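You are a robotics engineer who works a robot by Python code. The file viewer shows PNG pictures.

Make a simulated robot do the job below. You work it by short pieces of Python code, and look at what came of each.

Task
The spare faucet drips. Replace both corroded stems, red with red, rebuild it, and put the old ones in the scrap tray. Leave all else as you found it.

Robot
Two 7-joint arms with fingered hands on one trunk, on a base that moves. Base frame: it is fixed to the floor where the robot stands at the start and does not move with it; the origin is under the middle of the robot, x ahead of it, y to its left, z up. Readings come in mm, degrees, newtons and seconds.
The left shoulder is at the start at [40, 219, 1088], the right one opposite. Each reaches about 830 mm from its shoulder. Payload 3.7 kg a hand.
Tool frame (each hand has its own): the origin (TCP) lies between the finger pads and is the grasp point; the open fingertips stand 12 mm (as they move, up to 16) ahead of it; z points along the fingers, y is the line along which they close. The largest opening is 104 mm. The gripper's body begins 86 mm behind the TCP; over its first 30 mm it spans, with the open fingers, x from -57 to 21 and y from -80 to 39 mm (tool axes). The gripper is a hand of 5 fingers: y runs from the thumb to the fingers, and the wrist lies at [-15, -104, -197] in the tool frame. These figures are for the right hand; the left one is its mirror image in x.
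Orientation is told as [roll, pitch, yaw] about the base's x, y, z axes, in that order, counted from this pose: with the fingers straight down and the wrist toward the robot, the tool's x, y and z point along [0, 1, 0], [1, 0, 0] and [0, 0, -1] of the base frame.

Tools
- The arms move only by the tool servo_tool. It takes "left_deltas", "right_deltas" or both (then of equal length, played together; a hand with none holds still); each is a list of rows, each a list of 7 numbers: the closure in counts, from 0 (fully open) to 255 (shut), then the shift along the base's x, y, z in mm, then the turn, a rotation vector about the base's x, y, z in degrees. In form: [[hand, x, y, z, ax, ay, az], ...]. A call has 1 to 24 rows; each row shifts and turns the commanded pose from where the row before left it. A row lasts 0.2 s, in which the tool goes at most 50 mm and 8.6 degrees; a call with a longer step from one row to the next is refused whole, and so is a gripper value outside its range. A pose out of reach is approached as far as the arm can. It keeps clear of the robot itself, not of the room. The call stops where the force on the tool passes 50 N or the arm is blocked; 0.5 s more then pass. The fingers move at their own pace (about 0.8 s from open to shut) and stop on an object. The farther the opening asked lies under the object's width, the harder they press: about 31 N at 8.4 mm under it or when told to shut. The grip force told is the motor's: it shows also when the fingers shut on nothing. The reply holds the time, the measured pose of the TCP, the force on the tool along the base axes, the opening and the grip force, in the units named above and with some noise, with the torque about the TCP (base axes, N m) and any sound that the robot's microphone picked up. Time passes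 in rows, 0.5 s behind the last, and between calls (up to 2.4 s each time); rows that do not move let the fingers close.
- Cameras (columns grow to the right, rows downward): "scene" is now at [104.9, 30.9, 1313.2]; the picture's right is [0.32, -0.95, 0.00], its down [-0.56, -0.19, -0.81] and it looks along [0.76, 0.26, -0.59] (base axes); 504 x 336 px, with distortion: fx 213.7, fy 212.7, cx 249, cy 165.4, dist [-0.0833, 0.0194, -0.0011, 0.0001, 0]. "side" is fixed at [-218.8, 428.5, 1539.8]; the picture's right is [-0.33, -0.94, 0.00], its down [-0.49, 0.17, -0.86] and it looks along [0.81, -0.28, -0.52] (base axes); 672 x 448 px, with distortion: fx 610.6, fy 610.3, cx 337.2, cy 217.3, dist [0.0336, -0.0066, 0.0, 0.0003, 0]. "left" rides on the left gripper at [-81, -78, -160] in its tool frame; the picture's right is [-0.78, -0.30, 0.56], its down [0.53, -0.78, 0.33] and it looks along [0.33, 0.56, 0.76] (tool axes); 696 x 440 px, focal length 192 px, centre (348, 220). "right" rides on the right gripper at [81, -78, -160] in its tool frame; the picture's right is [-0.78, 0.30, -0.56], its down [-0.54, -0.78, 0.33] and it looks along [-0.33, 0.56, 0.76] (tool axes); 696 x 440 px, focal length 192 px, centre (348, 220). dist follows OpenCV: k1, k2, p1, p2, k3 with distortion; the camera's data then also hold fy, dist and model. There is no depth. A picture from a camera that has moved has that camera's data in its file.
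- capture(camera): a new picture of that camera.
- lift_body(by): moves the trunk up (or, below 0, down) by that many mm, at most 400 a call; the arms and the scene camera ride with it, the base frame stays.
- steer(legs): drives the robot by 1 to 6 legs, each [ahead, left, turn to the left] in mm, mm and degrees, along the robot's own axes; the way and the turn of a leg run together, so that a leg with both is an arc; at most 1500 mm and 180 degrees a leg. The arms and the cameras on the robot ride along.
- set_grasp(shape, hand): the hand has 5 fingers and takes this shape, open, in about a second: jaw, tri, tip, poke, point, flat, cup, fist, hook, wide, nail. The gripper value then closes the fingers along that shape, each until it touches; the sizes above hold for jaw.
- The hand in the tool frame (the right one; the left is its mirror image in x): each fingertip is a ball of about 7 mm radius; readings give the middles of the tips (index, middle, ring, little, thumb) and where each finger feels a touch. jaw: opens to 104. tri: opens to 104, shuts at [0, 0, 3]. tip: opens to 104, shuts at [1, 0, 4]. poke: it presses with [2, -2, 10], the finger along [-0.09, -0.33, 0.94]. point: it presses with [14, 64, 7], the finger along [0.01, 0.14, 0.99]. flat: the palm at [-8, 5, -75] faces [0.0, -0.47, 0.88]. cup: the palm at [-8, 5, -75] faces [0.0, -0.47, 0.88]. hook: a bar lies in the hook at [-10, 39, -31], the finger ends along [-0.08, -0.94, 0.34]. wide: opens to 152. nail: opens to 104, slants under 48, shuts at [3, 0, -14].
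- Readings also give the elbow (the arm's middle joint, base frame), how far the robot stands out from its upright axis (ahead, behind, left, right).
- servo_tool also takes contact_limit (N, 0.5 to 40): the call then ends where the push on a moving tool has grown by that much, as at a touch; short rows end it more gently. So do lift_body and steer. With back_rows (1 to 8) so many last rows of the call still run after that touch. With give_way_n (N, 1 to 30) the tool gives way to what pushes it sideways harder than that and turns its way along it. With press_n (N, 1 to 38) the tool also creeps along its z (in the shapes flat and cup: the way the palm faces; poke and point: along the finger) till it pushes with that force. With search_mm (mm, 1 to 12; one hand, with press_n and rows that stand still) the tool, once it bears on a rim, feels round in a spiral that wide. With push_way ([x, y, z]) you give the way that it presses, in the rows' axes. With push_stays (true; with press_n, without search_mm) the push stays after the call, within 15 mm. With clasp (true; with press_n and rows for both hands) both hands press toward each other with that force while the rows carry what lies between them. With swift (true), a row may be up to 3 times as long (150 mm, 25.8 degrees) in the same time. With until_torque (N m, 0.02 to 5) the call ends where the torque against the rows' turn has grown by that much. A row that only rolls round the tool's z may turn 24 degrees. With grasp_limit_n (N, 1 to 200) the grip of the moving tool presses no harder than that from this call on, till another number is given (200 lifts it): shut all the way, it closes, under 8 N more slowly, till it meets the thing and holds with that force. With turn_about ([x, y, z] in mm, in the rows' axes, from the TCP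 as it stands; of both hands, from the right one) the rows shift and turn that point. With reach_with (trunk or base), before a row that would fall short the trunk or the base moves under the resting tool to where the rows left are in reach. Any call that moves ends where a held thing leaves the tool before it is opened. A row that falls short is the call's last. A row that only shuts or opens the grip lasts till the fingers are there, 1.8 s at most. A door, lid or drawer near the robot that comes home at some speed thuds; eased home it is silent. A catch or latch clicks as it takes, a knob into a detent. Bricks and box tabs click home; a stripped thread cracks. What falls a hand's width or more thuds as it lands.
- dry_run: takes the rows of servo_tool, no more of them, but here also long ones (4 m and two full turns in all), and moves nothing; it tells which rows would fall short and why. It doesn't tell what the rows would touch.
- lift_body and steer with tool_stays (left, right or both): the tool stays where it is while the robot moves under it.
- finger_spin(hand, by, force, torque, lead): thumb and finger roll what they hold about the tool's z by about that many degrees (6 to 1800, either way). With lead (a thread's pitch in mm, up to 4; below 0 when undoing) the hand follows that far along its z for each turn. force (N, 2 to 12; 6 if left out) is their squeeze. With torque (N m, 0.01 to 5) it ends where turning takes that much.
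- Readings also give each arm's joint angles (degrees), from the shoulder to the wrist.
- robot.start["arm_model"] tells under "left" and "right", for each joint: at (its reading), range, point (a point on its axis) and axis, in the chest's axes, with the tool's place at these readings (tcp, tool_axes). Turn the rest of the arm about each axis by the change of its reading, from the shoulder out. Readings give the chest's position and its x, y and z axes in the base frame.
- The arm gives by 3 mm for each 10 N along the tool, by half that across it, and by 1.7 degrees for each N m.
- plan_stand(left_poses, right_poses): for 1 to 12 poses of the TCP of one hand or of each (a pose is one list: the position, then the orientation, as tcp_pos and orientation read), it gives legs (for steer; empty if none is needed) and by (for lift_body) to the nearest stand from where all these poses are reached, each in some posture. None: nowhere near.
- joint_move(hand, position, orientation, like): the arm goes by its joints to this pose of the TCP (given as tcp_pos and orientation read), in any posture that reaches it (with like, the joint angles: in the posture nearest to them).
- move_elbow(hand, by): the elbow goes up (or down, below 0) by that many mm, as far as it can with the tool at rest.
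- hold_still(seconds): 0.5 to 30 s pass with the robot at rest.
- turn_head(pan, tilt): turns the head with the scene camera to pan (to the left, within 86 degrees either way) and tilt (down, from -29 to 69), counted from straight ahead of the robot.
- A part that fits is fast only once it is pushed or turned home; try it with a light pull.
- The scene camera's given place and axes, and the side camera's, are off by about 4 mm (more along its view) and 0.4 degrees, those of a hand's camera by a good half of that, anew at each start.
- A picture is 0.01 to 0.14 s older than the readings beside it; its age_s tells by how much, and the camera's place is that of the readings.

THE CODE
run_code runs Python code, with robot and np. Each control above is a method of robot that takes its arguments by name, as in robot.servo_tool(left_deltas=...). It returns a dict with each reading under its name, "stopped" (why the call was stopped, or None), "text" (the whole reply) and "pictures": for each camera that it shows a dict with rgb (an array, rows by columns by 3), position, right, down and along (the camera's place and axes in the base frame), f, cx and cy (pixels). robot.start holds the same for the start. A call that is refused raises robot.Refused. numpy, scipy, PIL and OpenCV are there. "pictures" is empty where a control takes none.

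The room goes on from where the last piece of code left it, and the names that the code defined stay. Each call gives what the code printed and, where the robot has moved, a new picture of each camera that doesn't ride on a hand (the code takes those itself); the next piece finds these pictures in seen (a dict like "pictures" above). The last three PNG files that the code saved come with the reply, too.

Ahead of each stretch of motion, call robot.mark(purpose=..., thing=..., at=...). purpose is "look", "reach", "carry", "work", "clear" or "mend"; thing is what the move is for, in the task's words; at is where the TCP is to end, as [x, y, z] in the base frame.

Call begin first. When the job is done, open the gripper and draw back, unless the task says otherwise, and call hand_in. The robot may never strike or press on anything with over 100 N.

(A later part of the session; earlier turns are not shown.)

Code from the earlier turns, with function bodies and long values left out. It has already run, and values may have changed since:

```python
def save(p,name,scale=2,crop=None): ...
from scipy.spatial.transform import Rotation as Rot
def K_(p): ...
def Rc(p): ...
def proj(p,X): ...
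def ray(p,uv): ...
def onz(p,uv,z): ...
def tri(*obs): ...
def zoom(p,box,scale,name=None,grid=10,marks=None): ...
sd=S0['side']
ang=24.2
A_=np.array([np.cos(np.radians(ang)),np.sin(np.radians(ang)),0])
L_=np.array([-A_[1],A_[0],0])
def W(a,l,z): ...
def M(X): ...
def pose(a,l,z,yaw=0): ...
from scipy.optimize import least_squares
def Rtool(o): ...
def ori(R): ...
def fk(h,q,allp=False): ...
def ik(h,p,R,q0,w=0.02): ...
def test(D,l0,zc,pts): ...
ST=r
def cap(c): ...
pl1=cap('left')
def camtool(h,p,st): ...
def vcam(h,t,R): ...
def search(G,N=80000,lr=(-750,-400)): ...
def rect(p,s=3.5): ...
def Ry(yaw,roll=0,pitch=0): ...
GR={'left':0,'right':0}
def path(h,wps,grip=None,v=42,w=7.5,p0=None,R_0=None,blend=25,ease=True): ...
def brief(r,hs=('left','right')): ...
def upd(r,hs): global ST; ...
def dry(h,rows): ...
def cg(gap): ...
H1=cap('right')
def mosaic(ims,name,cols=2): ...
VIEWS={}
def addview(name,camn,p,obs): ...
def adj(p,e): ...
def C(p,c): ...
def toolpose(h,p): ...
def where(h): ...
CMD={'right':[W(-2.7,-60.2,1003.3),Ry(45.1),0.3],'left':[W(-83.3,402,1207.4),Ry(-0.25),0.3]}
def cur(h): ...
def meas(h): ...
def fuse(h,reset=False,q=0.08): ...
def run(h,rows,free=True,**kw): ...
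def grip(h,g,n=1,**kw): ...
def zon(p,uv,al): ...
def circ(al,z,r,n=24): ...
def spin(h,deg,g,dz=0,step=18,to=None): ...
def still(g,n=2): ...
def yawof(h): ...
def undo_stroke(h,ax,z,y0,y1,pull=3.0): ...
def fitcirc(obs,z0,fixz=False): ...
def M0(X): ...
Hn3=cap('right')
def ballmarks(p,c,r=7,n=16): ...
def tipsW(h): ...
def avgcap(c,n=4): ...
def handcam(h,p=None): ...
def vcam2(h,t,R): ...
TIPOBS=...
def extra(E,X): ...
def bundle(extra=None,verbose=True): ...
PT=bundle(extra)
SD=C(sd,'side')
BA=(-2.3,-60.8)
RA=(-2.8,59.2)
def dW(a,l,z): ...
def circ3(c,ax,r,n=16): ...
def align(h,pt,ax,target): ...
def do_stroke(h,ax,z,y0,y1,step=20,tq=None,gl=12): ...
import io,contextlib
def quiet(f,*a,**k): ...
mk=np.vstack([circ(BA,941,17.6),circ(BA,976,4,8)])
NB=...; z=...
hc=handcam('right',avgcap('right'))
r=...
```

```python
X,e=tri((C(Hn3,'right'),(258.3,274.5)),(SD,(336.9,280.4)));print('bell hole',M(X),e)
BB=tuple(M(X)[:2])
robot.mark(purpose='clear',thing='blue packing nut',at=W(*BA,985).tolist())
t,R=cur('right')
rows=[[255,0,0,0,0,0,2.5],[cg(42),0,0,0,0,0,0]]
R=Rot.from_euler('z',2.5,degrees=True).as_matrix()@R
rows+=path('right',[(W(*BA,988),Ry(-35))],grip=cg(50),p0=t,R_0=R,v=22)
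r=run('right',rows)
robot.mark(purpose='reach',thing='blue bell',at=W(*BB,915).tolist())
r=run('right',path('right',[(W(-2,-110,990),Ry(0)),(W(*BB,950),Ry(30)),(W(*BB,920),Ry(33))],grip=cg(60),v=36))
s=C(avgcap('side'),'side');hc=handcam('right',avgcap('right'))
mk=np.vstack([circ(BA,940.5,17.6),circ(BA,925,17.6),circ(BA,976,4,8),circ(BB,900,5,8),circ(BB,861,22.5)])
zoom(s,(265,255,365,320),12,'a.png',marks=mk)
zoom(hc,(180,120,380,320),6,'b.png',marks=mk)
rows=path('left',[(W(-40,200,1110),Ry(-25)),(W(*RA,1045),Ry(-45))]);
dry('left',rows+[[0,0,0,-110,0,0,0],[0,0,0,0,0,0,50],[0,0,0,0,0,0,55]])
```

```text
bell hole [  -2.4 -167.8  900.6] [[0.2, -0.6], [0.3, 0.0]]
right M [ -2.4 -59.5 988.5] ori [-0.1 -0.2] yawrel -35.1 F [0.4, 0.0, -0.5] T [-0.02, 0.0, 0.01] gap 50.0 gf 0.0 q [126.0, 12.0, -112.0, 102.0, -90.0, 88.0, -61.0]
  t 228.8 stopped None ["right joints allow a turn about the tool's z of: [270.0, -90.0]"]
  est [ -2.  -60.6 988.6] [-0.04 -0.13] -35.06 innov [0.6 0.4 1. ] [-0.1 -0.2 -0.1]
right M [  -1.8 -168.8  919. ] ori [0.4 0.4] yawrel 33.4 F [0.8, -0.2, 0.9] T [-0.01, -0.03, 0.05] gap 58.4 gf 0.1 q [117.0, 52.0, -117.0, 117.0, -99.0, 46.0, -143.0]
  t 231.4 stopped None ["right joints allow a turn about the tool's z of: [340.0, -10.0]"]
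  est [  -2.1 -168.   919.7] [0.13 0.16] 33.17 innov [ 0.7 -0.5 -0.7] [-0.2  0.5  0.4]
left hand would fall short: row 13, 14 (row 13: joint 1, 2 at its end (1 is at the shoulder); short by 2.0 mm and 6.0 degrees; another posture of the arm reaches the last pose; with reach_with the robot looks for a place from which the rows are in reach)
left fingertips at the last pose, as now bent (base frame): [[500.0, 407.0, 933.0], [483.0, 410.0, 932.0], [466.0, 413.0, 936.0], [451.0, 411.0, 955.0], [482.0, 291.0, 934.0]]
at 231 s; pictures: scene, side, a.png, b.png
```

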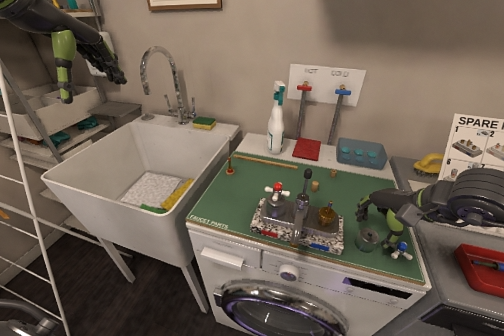

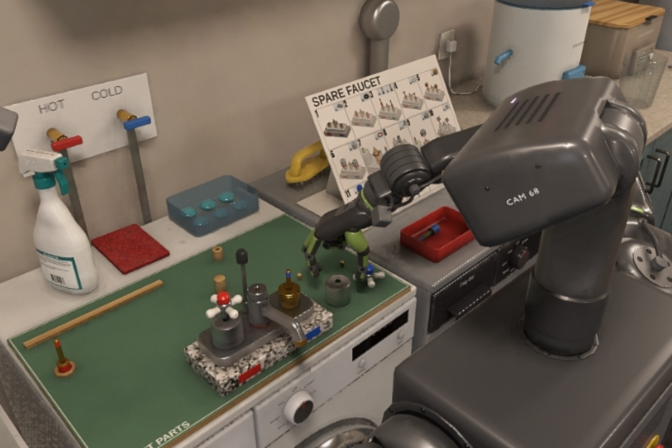

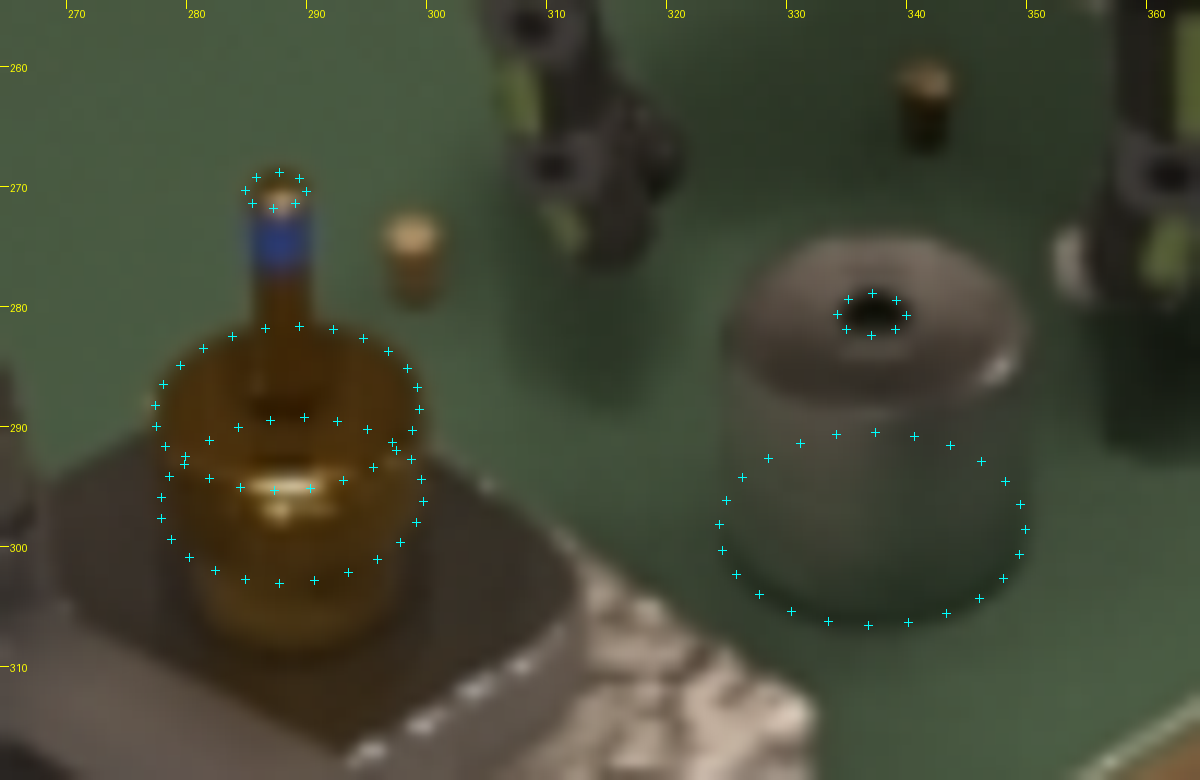

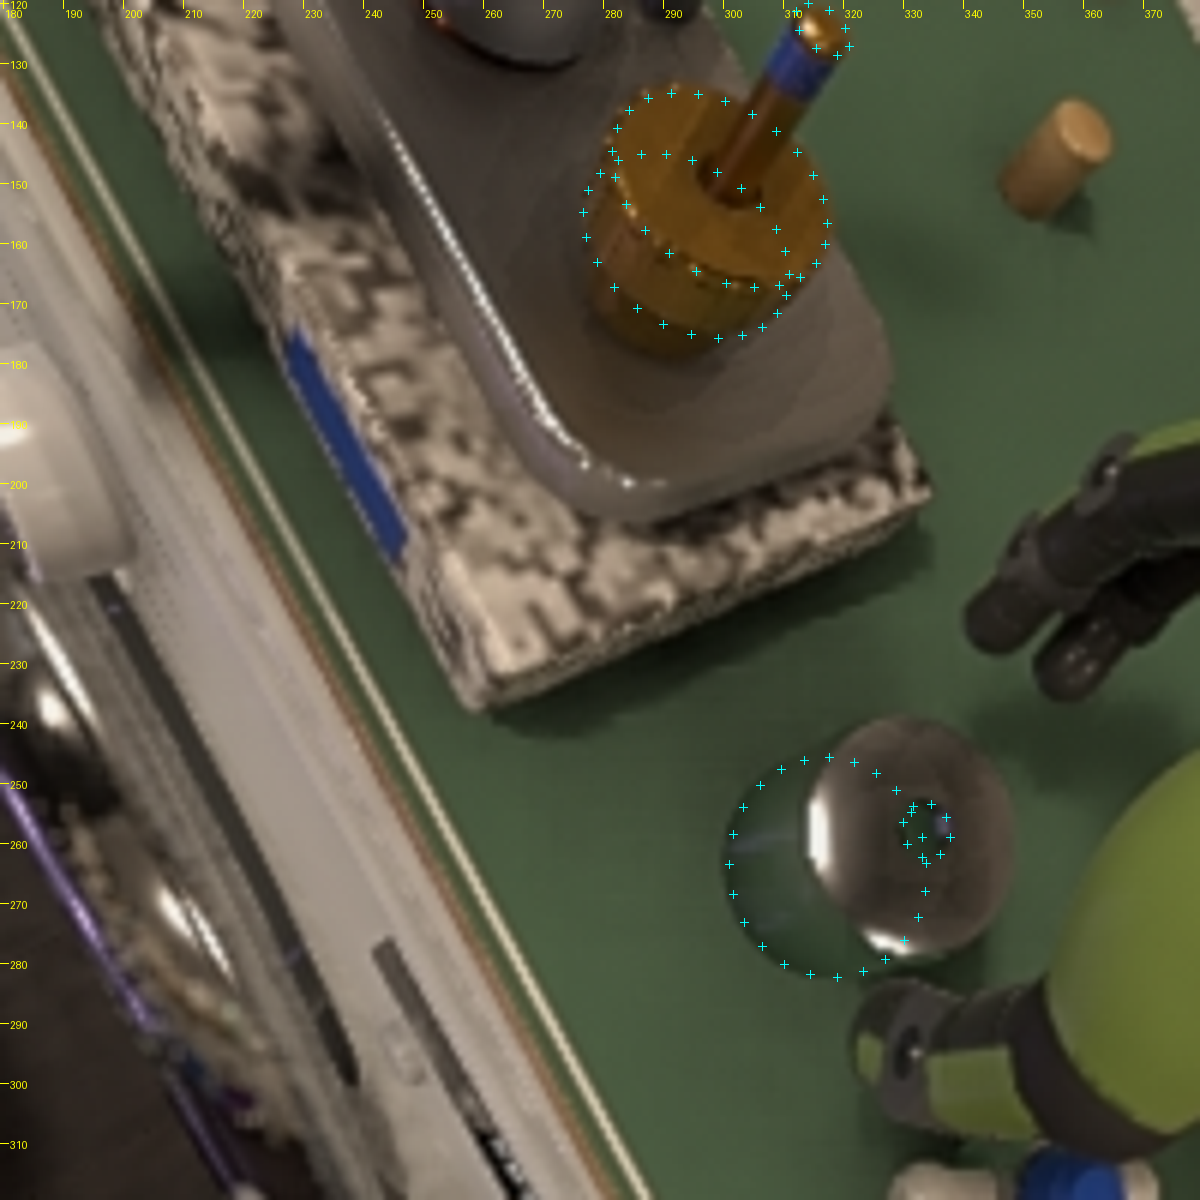

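```python
print('rack foot',M(onz(pl1,(403,388),0)),M(onz(H1,(83,111),0)))
cp=np.array(ST['chest position']);cR=np.array(ST['chest axes']).T
q0=np.array(ST['left_joint angles'])
tg=W(-30,170,1125);Rt=Ry(-30)
q1,e=ik('left',cR.T@(tg-cp),cR.T@Rt,np.array([100,45,-80,110,75,-75,40.]));print(q1.round(),e)
for f_ in np.linspace(0,1,9):
    T_,R_,P=fk('left',q0+(q1-q0)*f_,True);print(M(cp+cR@T_),'elbow',M(cp+cR@P[3]),'z',(cR@R_)[:,2].round(2))
zoom(seen['scene'],(0,0,160,336),4,'a.png',grid=20)
```

```text
rack foot [-398.5  970.6    0. ] [-397.1  978.7    0. ]
[118.  56. -79. 107. 100. -84.  26.] 0.006784554137613225
[ -84.   399.2 1208.8] elbow [-424.6  475.1 1242.9] z [-0. -0. -1.]
[-100.   434.1 1179.6] elbow [-446.5  494.7 1199.6] z [ 0.07 -0.1  -0.99]
[ -99.9  441.2 1144.6] elbow [-447.5  508.  1154.4] z [ 0.13 -0.21 -0.97]
[ -85.2  421.8 1114.9] elbow [-428.8  514.3 1115.8] z [ 0.16 -0.3  -0.94]
[ -63.   380.8 1097.9] elbow [-394.9  513.7 1091.2] z [ 0.16 -0.35 -0.92]
[ -42.3  325.6 1095.1] elbow [-352.8  506.3 1085.3] z [ 0.12 -0.36 -0.92]
[ -29.5  265.8 1102.4] elbow [-310.7  492.5 1100.2] z [ 0.07 -0.31 -0.95]
[ -26.5  211.  1113.8] elbow [-276.9  473.  1134.1] z [ 0.03 -0.18 -0.98]
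[ -30.  170. 1125.] elbow [-258.3  448.6 1182.6] z [ 0. -0. -1.]
at 231 s; pictures: a.png
```

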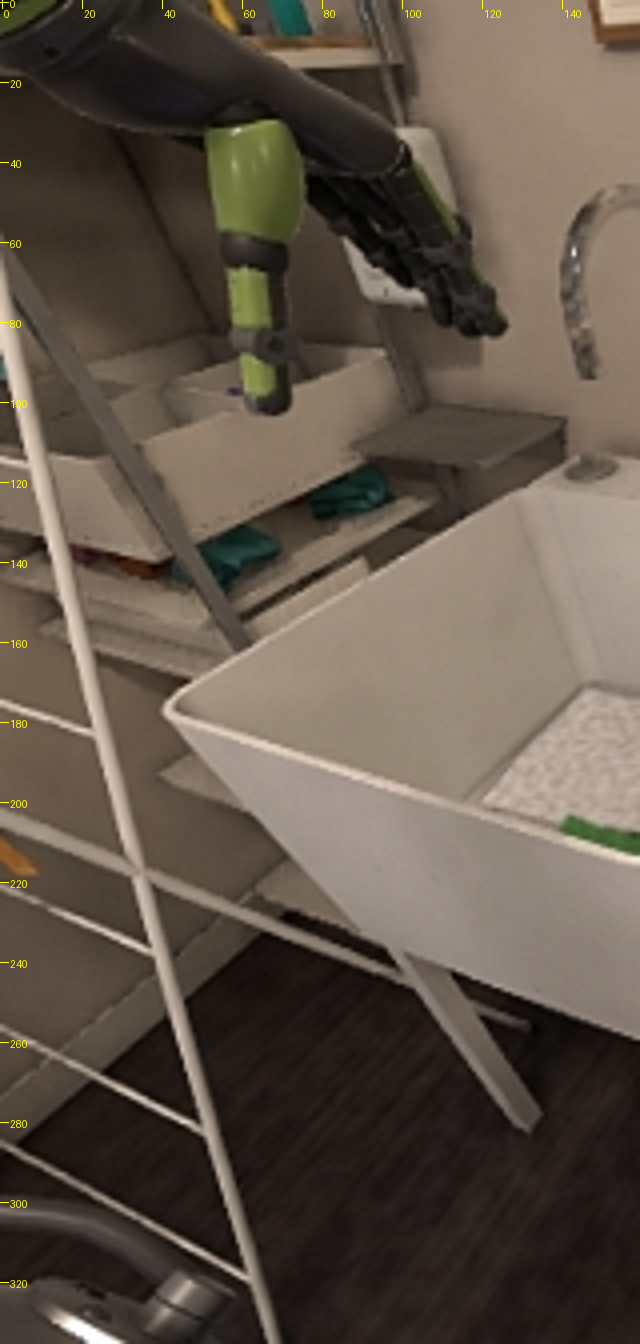

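```python
robot.mark(purpose='reach',thing='red handle',at=W(*RA,974).tolist())
r=upd(robot.set_grasp(shape='tip',hand='left'),['left']);GR['left']=0
r=upd(robot.joint_move(hand='left',position=tg.tolist(),orientation=[0,0,ang-30],like=[110,52,-78,108,95,-80,26]),['left'])
CMD['left']=[tg.copy(),Rt.copy(),0.5];fuse('left')
L1=cap('left')
r=run('left',path('left',[(W(-8,80,1065),Ry(-42)),(W(*RA,1030),Ry(-45)),(W(*RA,1008),Ry(-45))],grip=cg(36),v=34));print(r['left_fingertips'])
hc=handcam('left',avgcap('left'));s=C(avgcap('side'),'side');T=tipsW('left');L2=cap('left');L2c=dict(vcam2('left',*cur('left')),rgb=L2['rgb'])
mk=np.vstack([ballmarks(hc,T[0]),ballmarks(hc,T[4])]+[PT[k] for k in ('rc','rL','rR','rN','rF','nut','knob')])
zoom(hc,(310,180,420,300),9,'a.png',marks=mk)
zoom(s,(170,230,280,350),9,'b.png',marks=np.vstack([ballmarks(s,T[0]),ballmarks(s,T[4])]))
save(L1,'l.png',2)
```

```text
left M [ -83.7  402.1 1207.3] ori [0.  0.1] yawrel -0.2 F [-0.3, -0.4, -0.2] T [0.01, 0.01, -0.02] gap 103.2 gf 0.0 q [5.0, 117.0, 32.0, 92.0, 113.0, -86.0, 15.0]
  t 232.3 stopped None []
left M [ -29.9  169.9 1124.8] ori [0. 0.] yawrel -29.9 F [0.7, 0.5, 0.8] T [0.0, -0.04, -0.02] gap 103.8 gf 0.0 q [112.0, 55.0, -72.0, 107.0, 98.0, -87.0, 28.0]
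  t 237.2 stopped None []
  est [ -29.7  170.2 1125. ] [ 0.01 -0.02] -29.94 innov [ 0.6  0.4 -0. ] [ 0.  -0.   0.1]
left M [  -4.5   57.4 1006.9] ori [-0.2  0.1] yawrel -45.0 F [-0.1, 0.0, 0.8] T [0.01, -0.01, 0.01] gap 34.5 gf 0.1 q [98.0, 43.0, -78.0, 110.0, 87.0, -71.0, 25.0]
  t 239.5 stopped None ["left joints allow a turn about the tool's z of: [160.0, -180.0]"]
  est [  -3.3   58.6 1007.7] [-0.05  0.04] -45.0 innov [-1.2 -1.3 -0.7] [-0.1  0.1  0. ]
[[0.0, 25.0, 3.8], [9.1, -4.5, -47.7], [24.9, -7.0, -55.6], [36.9, -9.0, -62.4], [0.8, -25.4, 2.6]]
at 240 s; pictures: scene, side, a.png, b.png, l.png
```

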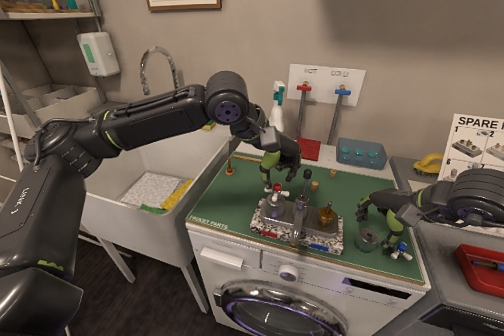

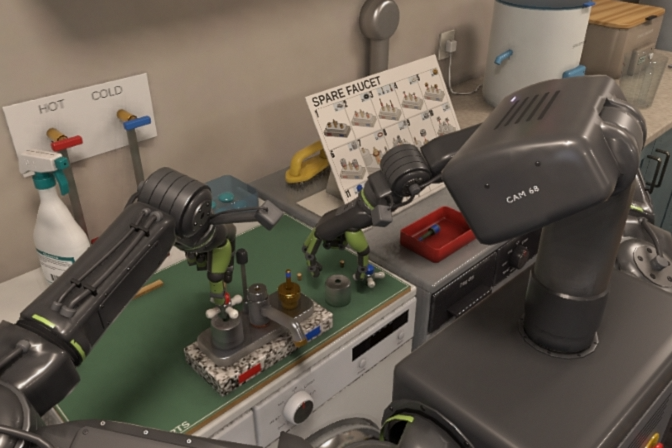

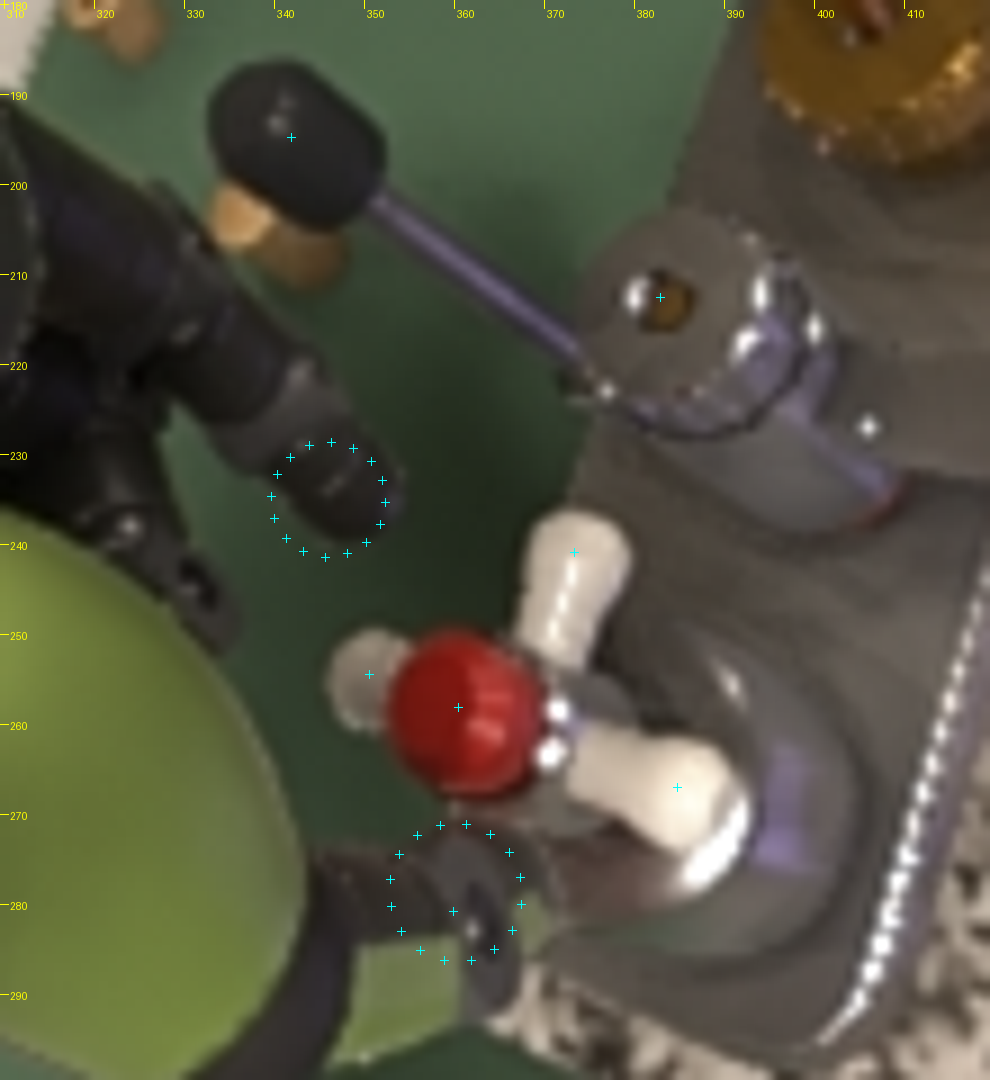

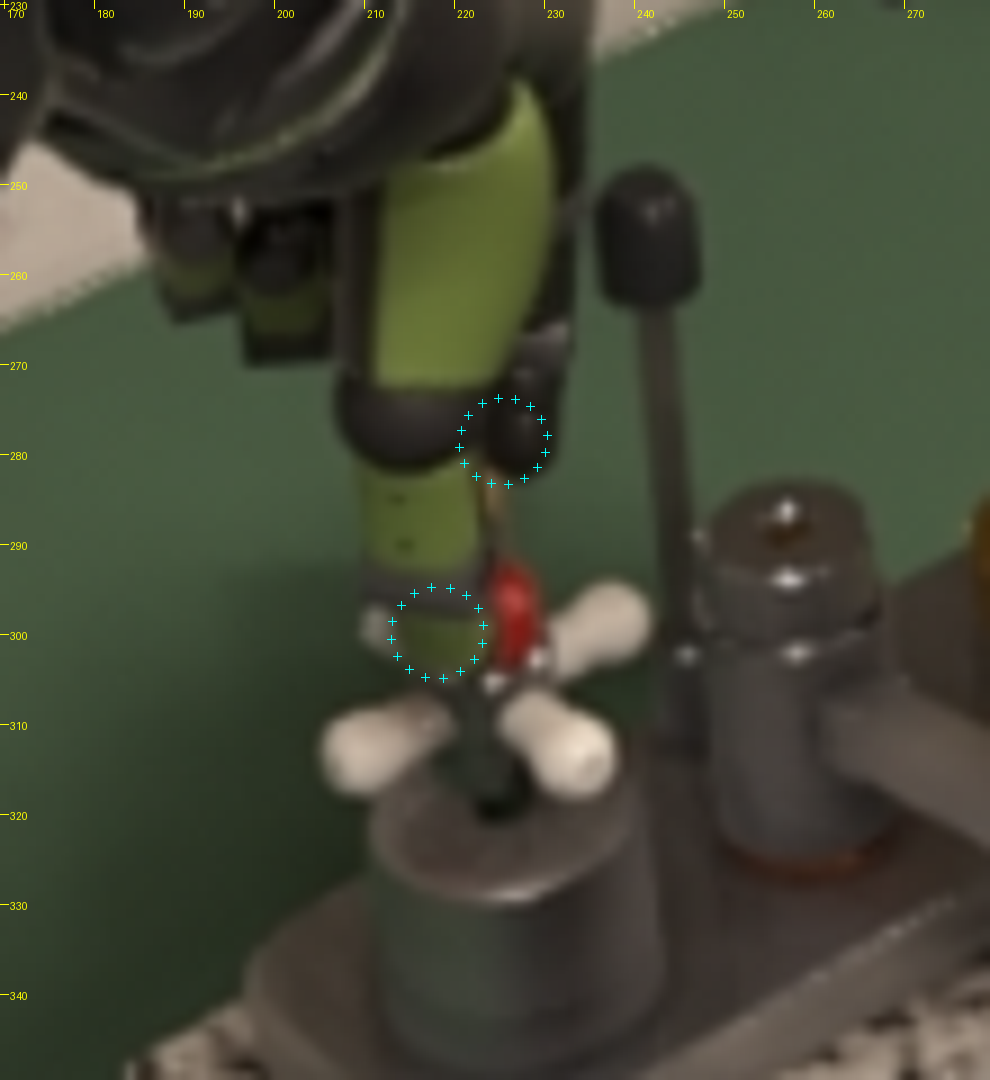

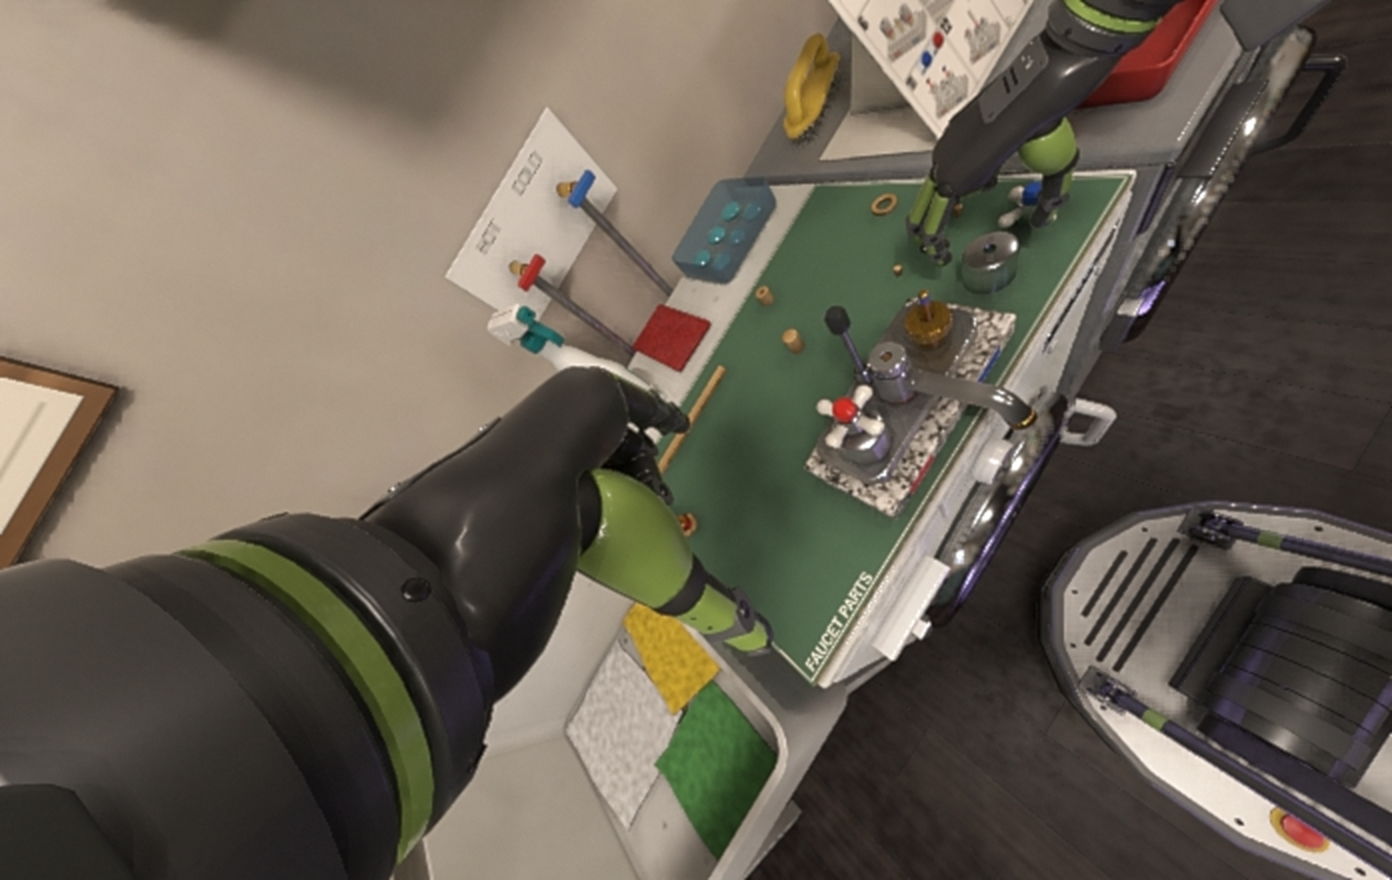

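```python
addview('L2','left',L2c,dict(rc=(361.2,258.7),rR=(373.6,242),rF=(351.5,255),rN=(385.6,267.7),nut=(383.2,212.9),knob=(342.5,195.5),pb=(336,203.5)))
TIPOBS+= [('left',[0,25,3.9],(348.0,233.5)),('left',[0,-25.6,2.9],(361.9,277.6)),('left',[0,25,3.9],(348.0,233.5))]
PT=bundle(extra);SD=C(sd,'side')
def pnp_t(h,obs,pts,p=None):
    """tool shift (mat axes) that best explains seen pixels, pose est as weak prior"""
    t,R=cur(h)
    def f(x):
        q=C(vcam2(h,t+x,R),h);return np.r_[((proj(q,pts)-np.array(obs))/0.35).ravel(),x/0.8]
    s=least_squares(f,np.zeros(3));x=s.x;print('shift',np.round([x@A_,x@L_,x[2]],2),'res',(s.fun[:-3]*.35).round(1));return x
ob=VIEWS['L2'][2];x=pnp_t('left',list(ob.values()),[PT[k] for k in ob])
```

```text
{'sd': 0.2, 'pr': 0.27, 'pl': 0.2, 'pr1': 0.23, 'H1': 0.18, 'pl1': 0.25, 'sc2': 0.14, 'H2': 0.2, 'H3': 0.23, 'H4': 0.1, 'H6': 0.02, 'H7': 0.24, 'H10': 0.13, 'H11': 0.14, 'H12': 0.26, 'Hn3': 0.31, 'L2': 0.34}
side [ 2.72 -2.49 -1.3   0.04  0.03  0.11]
scene [ 0.55 -0.79 -2.24 -0.17 -0.02 -0.13]
left [-1.84  1.35 -2.78  0.02 -0.01  0.03]
right [-0.13  0.09 -3.01  0.03  0.14  0.01]
view sd [0.46 0.5  0.35 0.04 0.04 0.03]
bF [21.9, -60.7, 972.4]; bL [-2.6, -36.9, 973.7]; bN [-25.8, -61.0, 972.0]; bR [-2.5, -84.7, 972.9]; bc [-2.2, -60.7, 987.1]; bs [158.2, -251.4, 921.7]; knob [31.6, -0.5, 1014.7]; nut [-2.6, -0.2, 973.0]; ob [-2.1, -60.7, 976.1]; pb [157.5, -30.3, 890.2]; ph [247.7, -85.5, 882.1]; rF [21.6, 59.7, 972.9]; rL [-2.8, 83.9, 973.3]; rN [-26.2, 59.6, 972.8]; rR [-2.3, 36.0, 972.4]; rc [-3.0, 59.7, 988.1]; rs [157.2, 250.1, 921.8]; s1 [63.5, -241.7, 870.3]; s2 [88.3, -155.9, 871.2]; 
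extra [-0.5, -0.1, -0.0, 0.7, 0.6, -0.1, -0.2, -0.1, 0.2, 0.5, 0.2, -0.5, 0.4, 0.3, -0.7, 0.7, 0.5, -0.2, -0.7, 0.7, 0.6, -0.4, -0.3, 0.2, -0.1, -0.0]
shift [-0.2  -1.31  0.17] res [-0.2  0.1  0.2 -0.3 -0.3  0.  -0.2  0.   0.1  0.3 -0.   0.   0.8 -1. ]
at 240 s; pictures: none, as the robot has not moved
```

```python
CMD['left'][0]+=x;RA=(-2.6,59.7);BA=(-2.2,-60.5)
r=run('left',path('left',[(W(*RA,998),Ry(-45)),(W(*RA,975),Ry(-45))],v=12))
r=grip('left',255,n=2,grasp_limit_n=10);print(r['left_fingertips'])
L3=cap('left')
robot.mark(purpose='work',thing='red handle',at=W(*RA,1003).tolist())
for k in range(6):
    r=run('left',[[255,0,0,1.3,0,0,0]]+still(255),free=False)
    if k>0 and r['left_mean force'][2]>-0.8: break
L4=cap('left')
mosaic([zoom(L3,(320,210,400,295),8),zoom(L4,(320,210,400,295),8)],'a.png')
```

```text
left M [ -3.1  61.6 975.2] ori [-0.2  0.1] yawrel -45.0 F [0.2, -0.7, -0.2] T [-0.01, -0.01, 0.04] gap 34.5 gf 0.1 q [94.0, 44.0, -79.0, 112.0, 83.0, -68.0, 25.0]
  t 240.8 stopped None ["left joints allow a turn about the tool's z of: [170.0, -180.0]"]
  est [ -2.6  60.5 975.2] [-0.04  0.02] -45.0 innov [0.1 2.2 0.5] [-0.1  0.1  0. ]
left M [ -3.2  61.5 975. ] ori [-0.2  0.1] yawrel -45.0 F [-0.2, 1.1, -0.2] T [-0.02, -0.05, -0.03] gap 18.6 gf 4.1 q [94.0, 44.0, -79.0, 112.0, 83.0, -68.0, 25.0]
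  t 242.5 stopped None ['left_mean force: [-0.05, 0.13, 0.08]', 'left_touch: [[-0.8, 14.1, 3.9], -, -, -, [0.3, -10.2, 3.5]]', 'right_mean force: [0.21, 0.03, 0.13]', "left joints allow a turn about the tool's z of: [170.0, -180.0]"]
  cmd [ -2.6  60.5 975.2] meas [ -2.6  61.8 975.3]
[[-0.6, 16.9, 3.2], [7.5, -3.4, -54.3], [25.1, -7.0, -62.0], [35.4, -8.3, -68.4], [0.2, -16.1, 3.9]]
left M [ -2.7  62.5 976.5] ori [-0.2  0.2] yawrel -45.0 F [0.8, -0.3, -0.1] T [0.0, -0.03, 0.01] gap 17.8 gf 4.8 q [95.0, 44.0, -79.0, 112.0, 83.0, -68.0, 25.0]
  t 243.2 stopped None ['left_mean force: [0.11, -0.26, -0.72]', 'left_touch: [[-1.2, 12.6, 3.1], -, -, -, [0.5, -9.6, 3.4]]', 'right_mean force: [-0.32, -0.13, -0.32]', "left joints allow a turn about the tool's z of: [170.0, -180.0]"]
  cmd [ -2.6  60.5 976.5] meas [ -2.5  62.9 976.4]
left M [ -2.4  61.  977.2] ori [-0.2  0.1] yawrel -45.0 F [1.4, 0.1, -0.7] T [-0.01, -0.01, 0.0] gap 17.7 gf 3.9 q [95.0, 44.0, -79.0, 112.0, 84.0, -68.0, 25.0]
  t 243.9 stopped None ['left_mean force: [0.43, -0.41, -0.5]', 'left_touch: [[-1.1, 12.7, 4.1], -, -, -, [0.7, -10.9, 2.9]]', 'right_mean force: [0.1, -0.37, -0.29]', "left joints allow a turn about the tool's z of: [170.0, -180.0]"]
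  cmd [ -2.6  60.5 977.8] meas [ -2.7  62.  977.1]
at 244 s; pictures: scene, side, a.png
```

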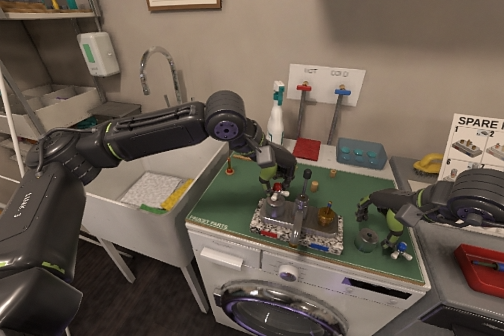

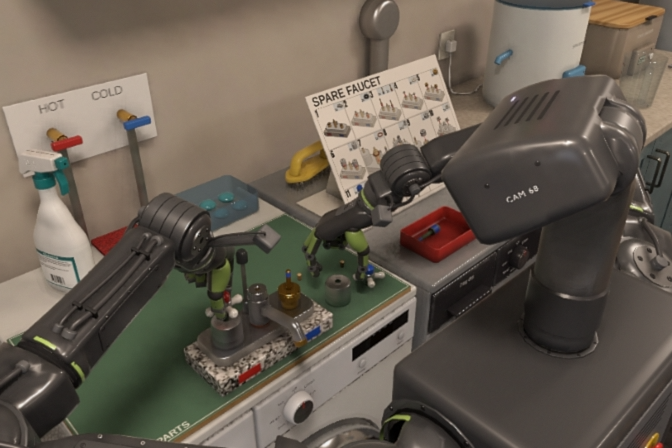

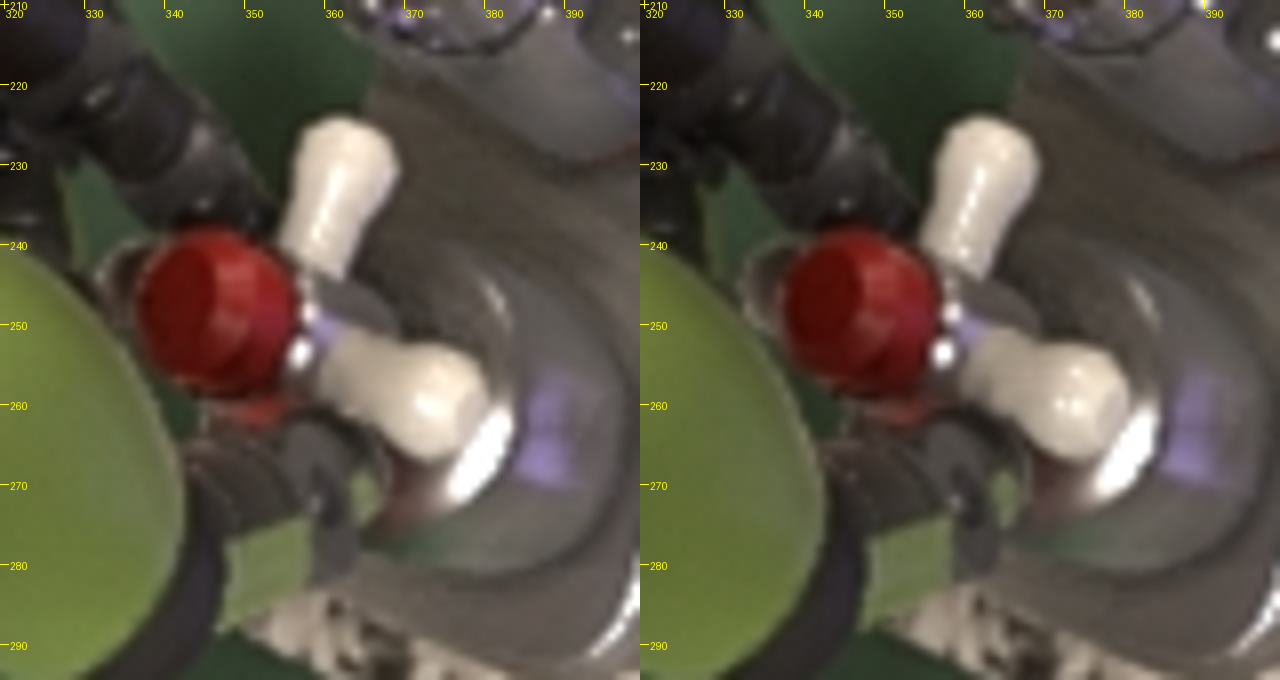

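```python
r=run('left',[[255,0,0,d,0,0,0] for d in (1,1,1.5,2,3,4,4,4,4,3)],free=False,contact_limit=2.5);print(r['left_fingertips'])
L5=cap('left');s=C(avgcap('side'),'side')
zoom(L5,(320,210,400,295),11,'a.png')
zoom(s,(185,250,265,340),11,'b.png')
```

```text
left M [  -1.5   62.3 1003.9] ori [-0.2  0.1] yawrel -45.0 F [1.0, -0.2, 0.0] T [0.01, -0.02, 0.0] gap 17.7 gf 4.3 q [98.0, 44.0, -78.0, 110.0, 87.0, -70.0, 24.0]
  t 246.4 stopped None ['left_touch: [[-1.3, 13.6, 3.6], -, -, -, [0.4, -9.5, 3.1]]', "left joints allow a turn about the tool's z of: [160.0, -180.0]"]
  cmd [  -2.6   60.5 1005.3] meas [  -2.    63.2 1004.1]
[[-0.6, 16.9, 3.2], [7.7, -3.0, -56.1], [25.4, -6.0, -63.2], [37.1, -6.5, -69.0], [0.2, -16.1, 3.9]]
at 246 s; pictures: scene, side, a.png, b.png
```

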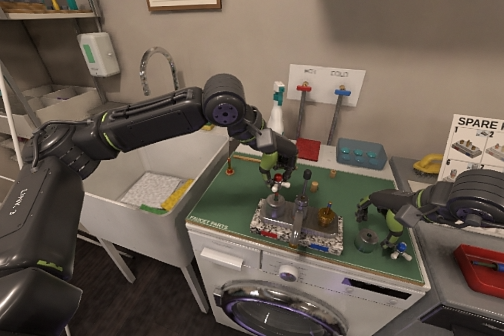

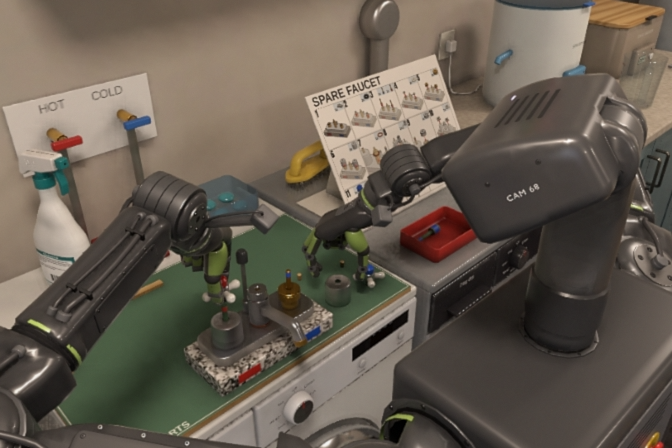

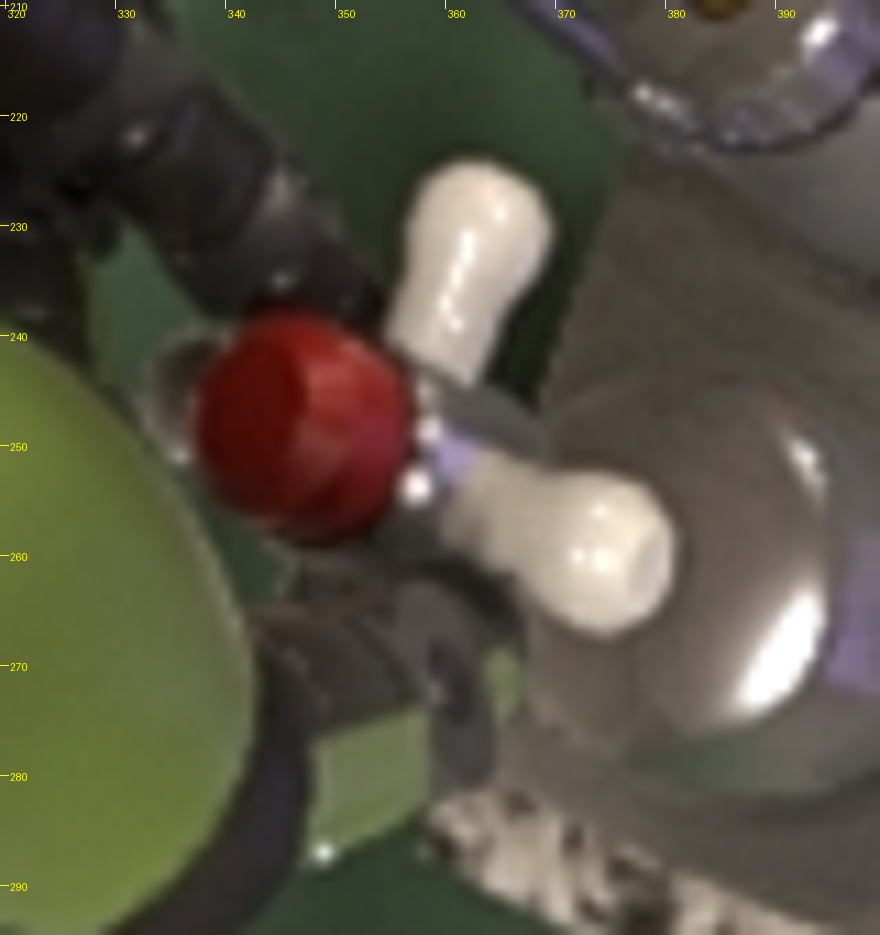

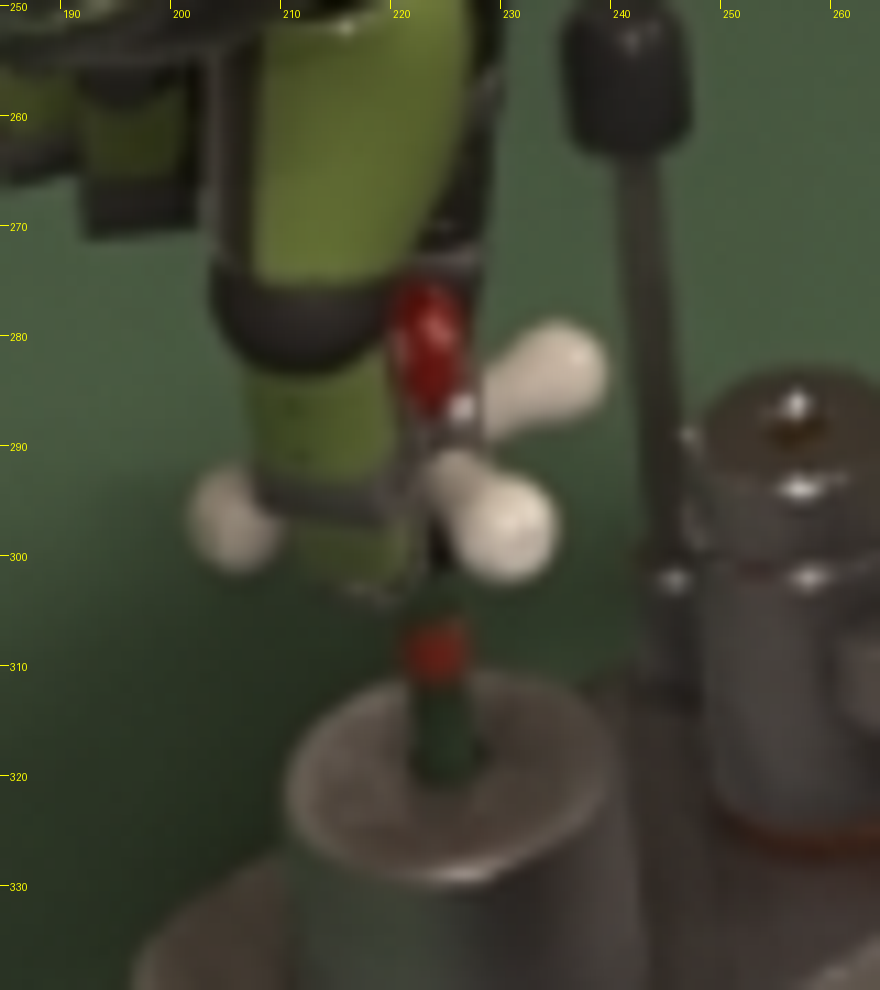

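```python
fuse('left',True)
RH=(-8,238)
robot.mark(purpose='carry',thing='red handle',at=W(*RH,875).tolist())
r=run('left',path('left',[(W(-3,102,1005),Ry(-36)),(W(-6,200,962),Ry(-8)),(W(*RH,907),Ry(0)),(W(*RH,881),Ry(0))],v=36))
s=C(avgcap('side'),'side');hc=handcam('left',avgcap('left'))
zoom(hc,(320,210,400,295),11,'a.png')
zoom(s,(60,380,170,448),10,'b.png')
```

```text
est [  -2.    63.1 1004.1] [-0.12  0.09] -44.97 innov [ 0.6  2.7 -1.2] [-0.   0.1  0. ]
left M [-10.6 234.6 883.3] ori [ 0.3 -0.2] yawrel -0.2 F [-0.6, -0.2, -0.6] T [0.05, 0.01, -0.03] gap 17.7 gf 4.8 q [88.0, 68.0, -88.0, 125.0, 56.0, -71.0, 63.0]
  t 249.3 stopped None ['left_touch: [[-0.6, 13.4, 4.1], -, -, -, [-1.0, -9.4, 2.8]]', "left joints allow a turn about the tool's z of: [210.0, -120.0]"]
  est [ -9.  236.7 882.2] [ 0.16 -0.1 ] -0.11 innov [-1.8 -2.4  2.3] [ 0.3 -0.1 -0.2]
at 249 s; pictures: scene, side, a.png, b.png
```

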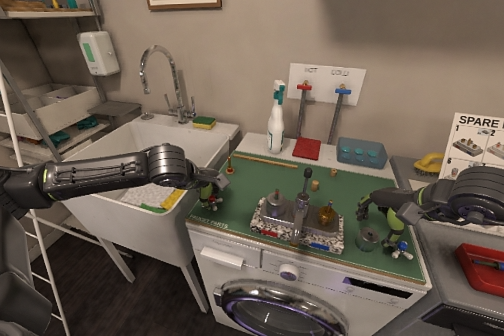

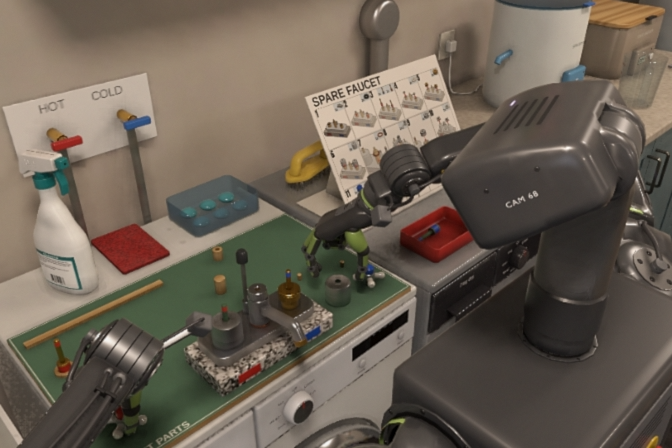

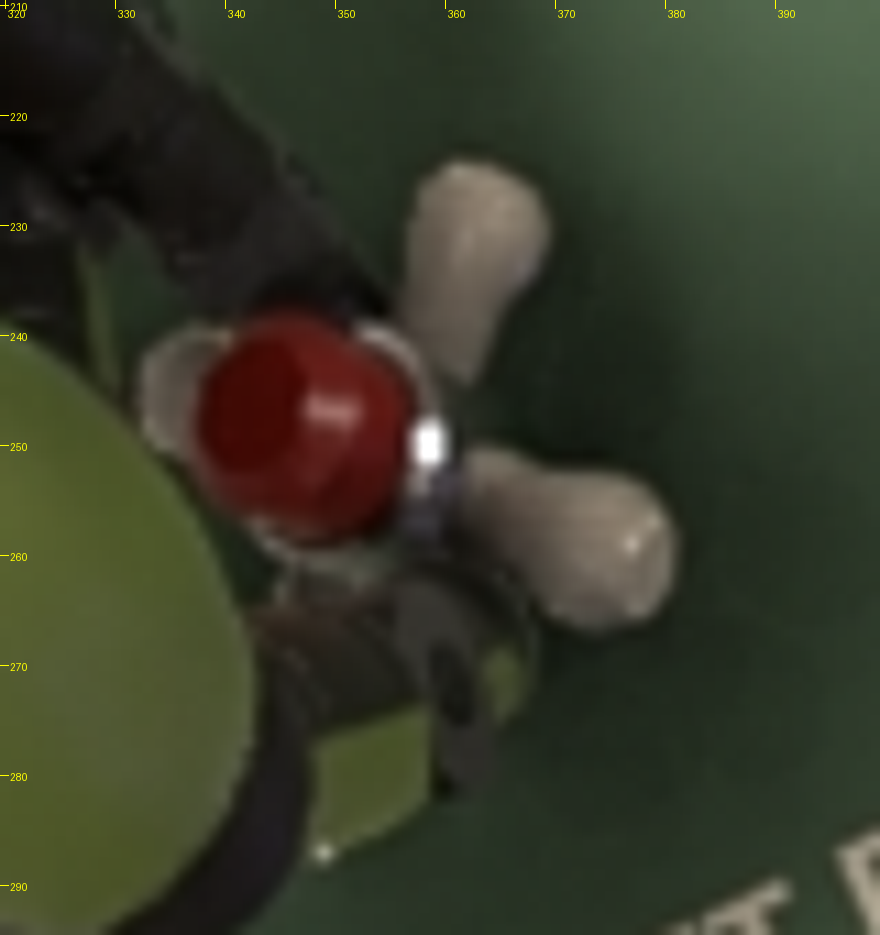

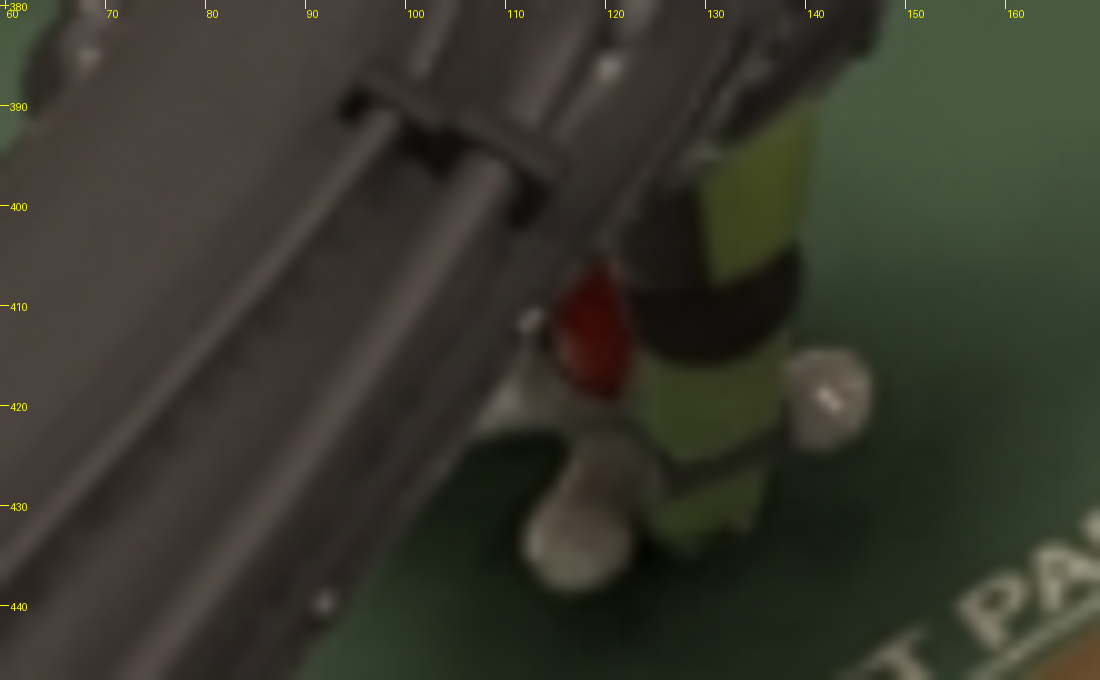

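```python
r=run('left',[[255,0,0,-2,0,0,0]]*2+[[255,0,0,-0.8,0,0,0]]*8,contact_limit=1.8);print(r['left_fingertips'])
La=cap('left');RHp=cur('left')
robot.mark(purpose='clear',thing='red handle',at=W(*RH,935).tolist())
r=run('left',[[cg(22),0,0,0,0,0,0],[cg(29),0,0,0,0,0,0],[cg(36),0,0,0,0,0,0],[cg(38),0,0,6,0,0,0],[cg(40),0,0,16,0,0,0],[cg(42),0,0,22,0,0,0],[cg(42),0,0,14,0,0,0]])
s=C(avgcap('side'),'side');hc=handcam('left',avgcap('left'));Lh=hc;Sh=s
mosaic([zoom(La,(320,210,400,295),8),zoom(hc,(330,220,410,305),8)],'a.png')
zoom(s,(80,380,170,448),10,'b.png')
```

```text
left M [ -8.4 236.2 878.1] ori [ 0.3 -0.2] yawrel -0.2 F [1.3, 1.1, 1.2] T [0.05, 0.01, 0.01] gap 17.7 gf 4.6 q [87.0, 68.0, -88.0, 125.0, 56.0, -70.0, 63.0]
  t 251.1 stopped stopped in row 7 (left hand): the force on the tool changed by as much as was asked; the commanded pose now lies on the row's line, as far along as the tool got ['left_touch: [[-1.0, 12.1, 5.2], -, -, -, [-0.6, -9.1, 3.0]]', "left joints allow a turn about the tool's z of: [210.0, -120.0]", "stopped in row 7 (left hand): the force on the tool changed by as much as was asked; the commanded pose now lies on the row's line, as far along as the tool got"]
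  est [ -8.4 236.2 877.2] [ 0.28 -0.21] -0.24 innov [ 0.5 -0.5  5.4] [ 0.2 -0.  -0.1]
[[-0.6, 16.9, 3.2], [7.7, -3.0, -56.1], [25.4, -6.0, -63.2], [37.1, -6.5, -69.0], [0.2, -16.1, 3.9]]
left M [ -8.8 236.4 933.8] ori [ 0.3 -0.2] yawrel -0.2 F [-0.1, 1.1, -0.3] T [0.01, -0.02, 0.0] gap 39.5 gf 0.2 q [93.0, 67.0, -83.0, 124.0, 64.0, -77.0, 59.0]
  t 253.8 stopped None ["left joints allow a turn about the tool's z of: [210.0, -140.0]"]
  est [ -8.5 236.3 934.5] [ 0.3  -0.18] -0.22 innov [-0.   0.2 -1.2] [-0.   0.1  0. ]
at 254 s; pictures: scene, side, a.png, b.png
```

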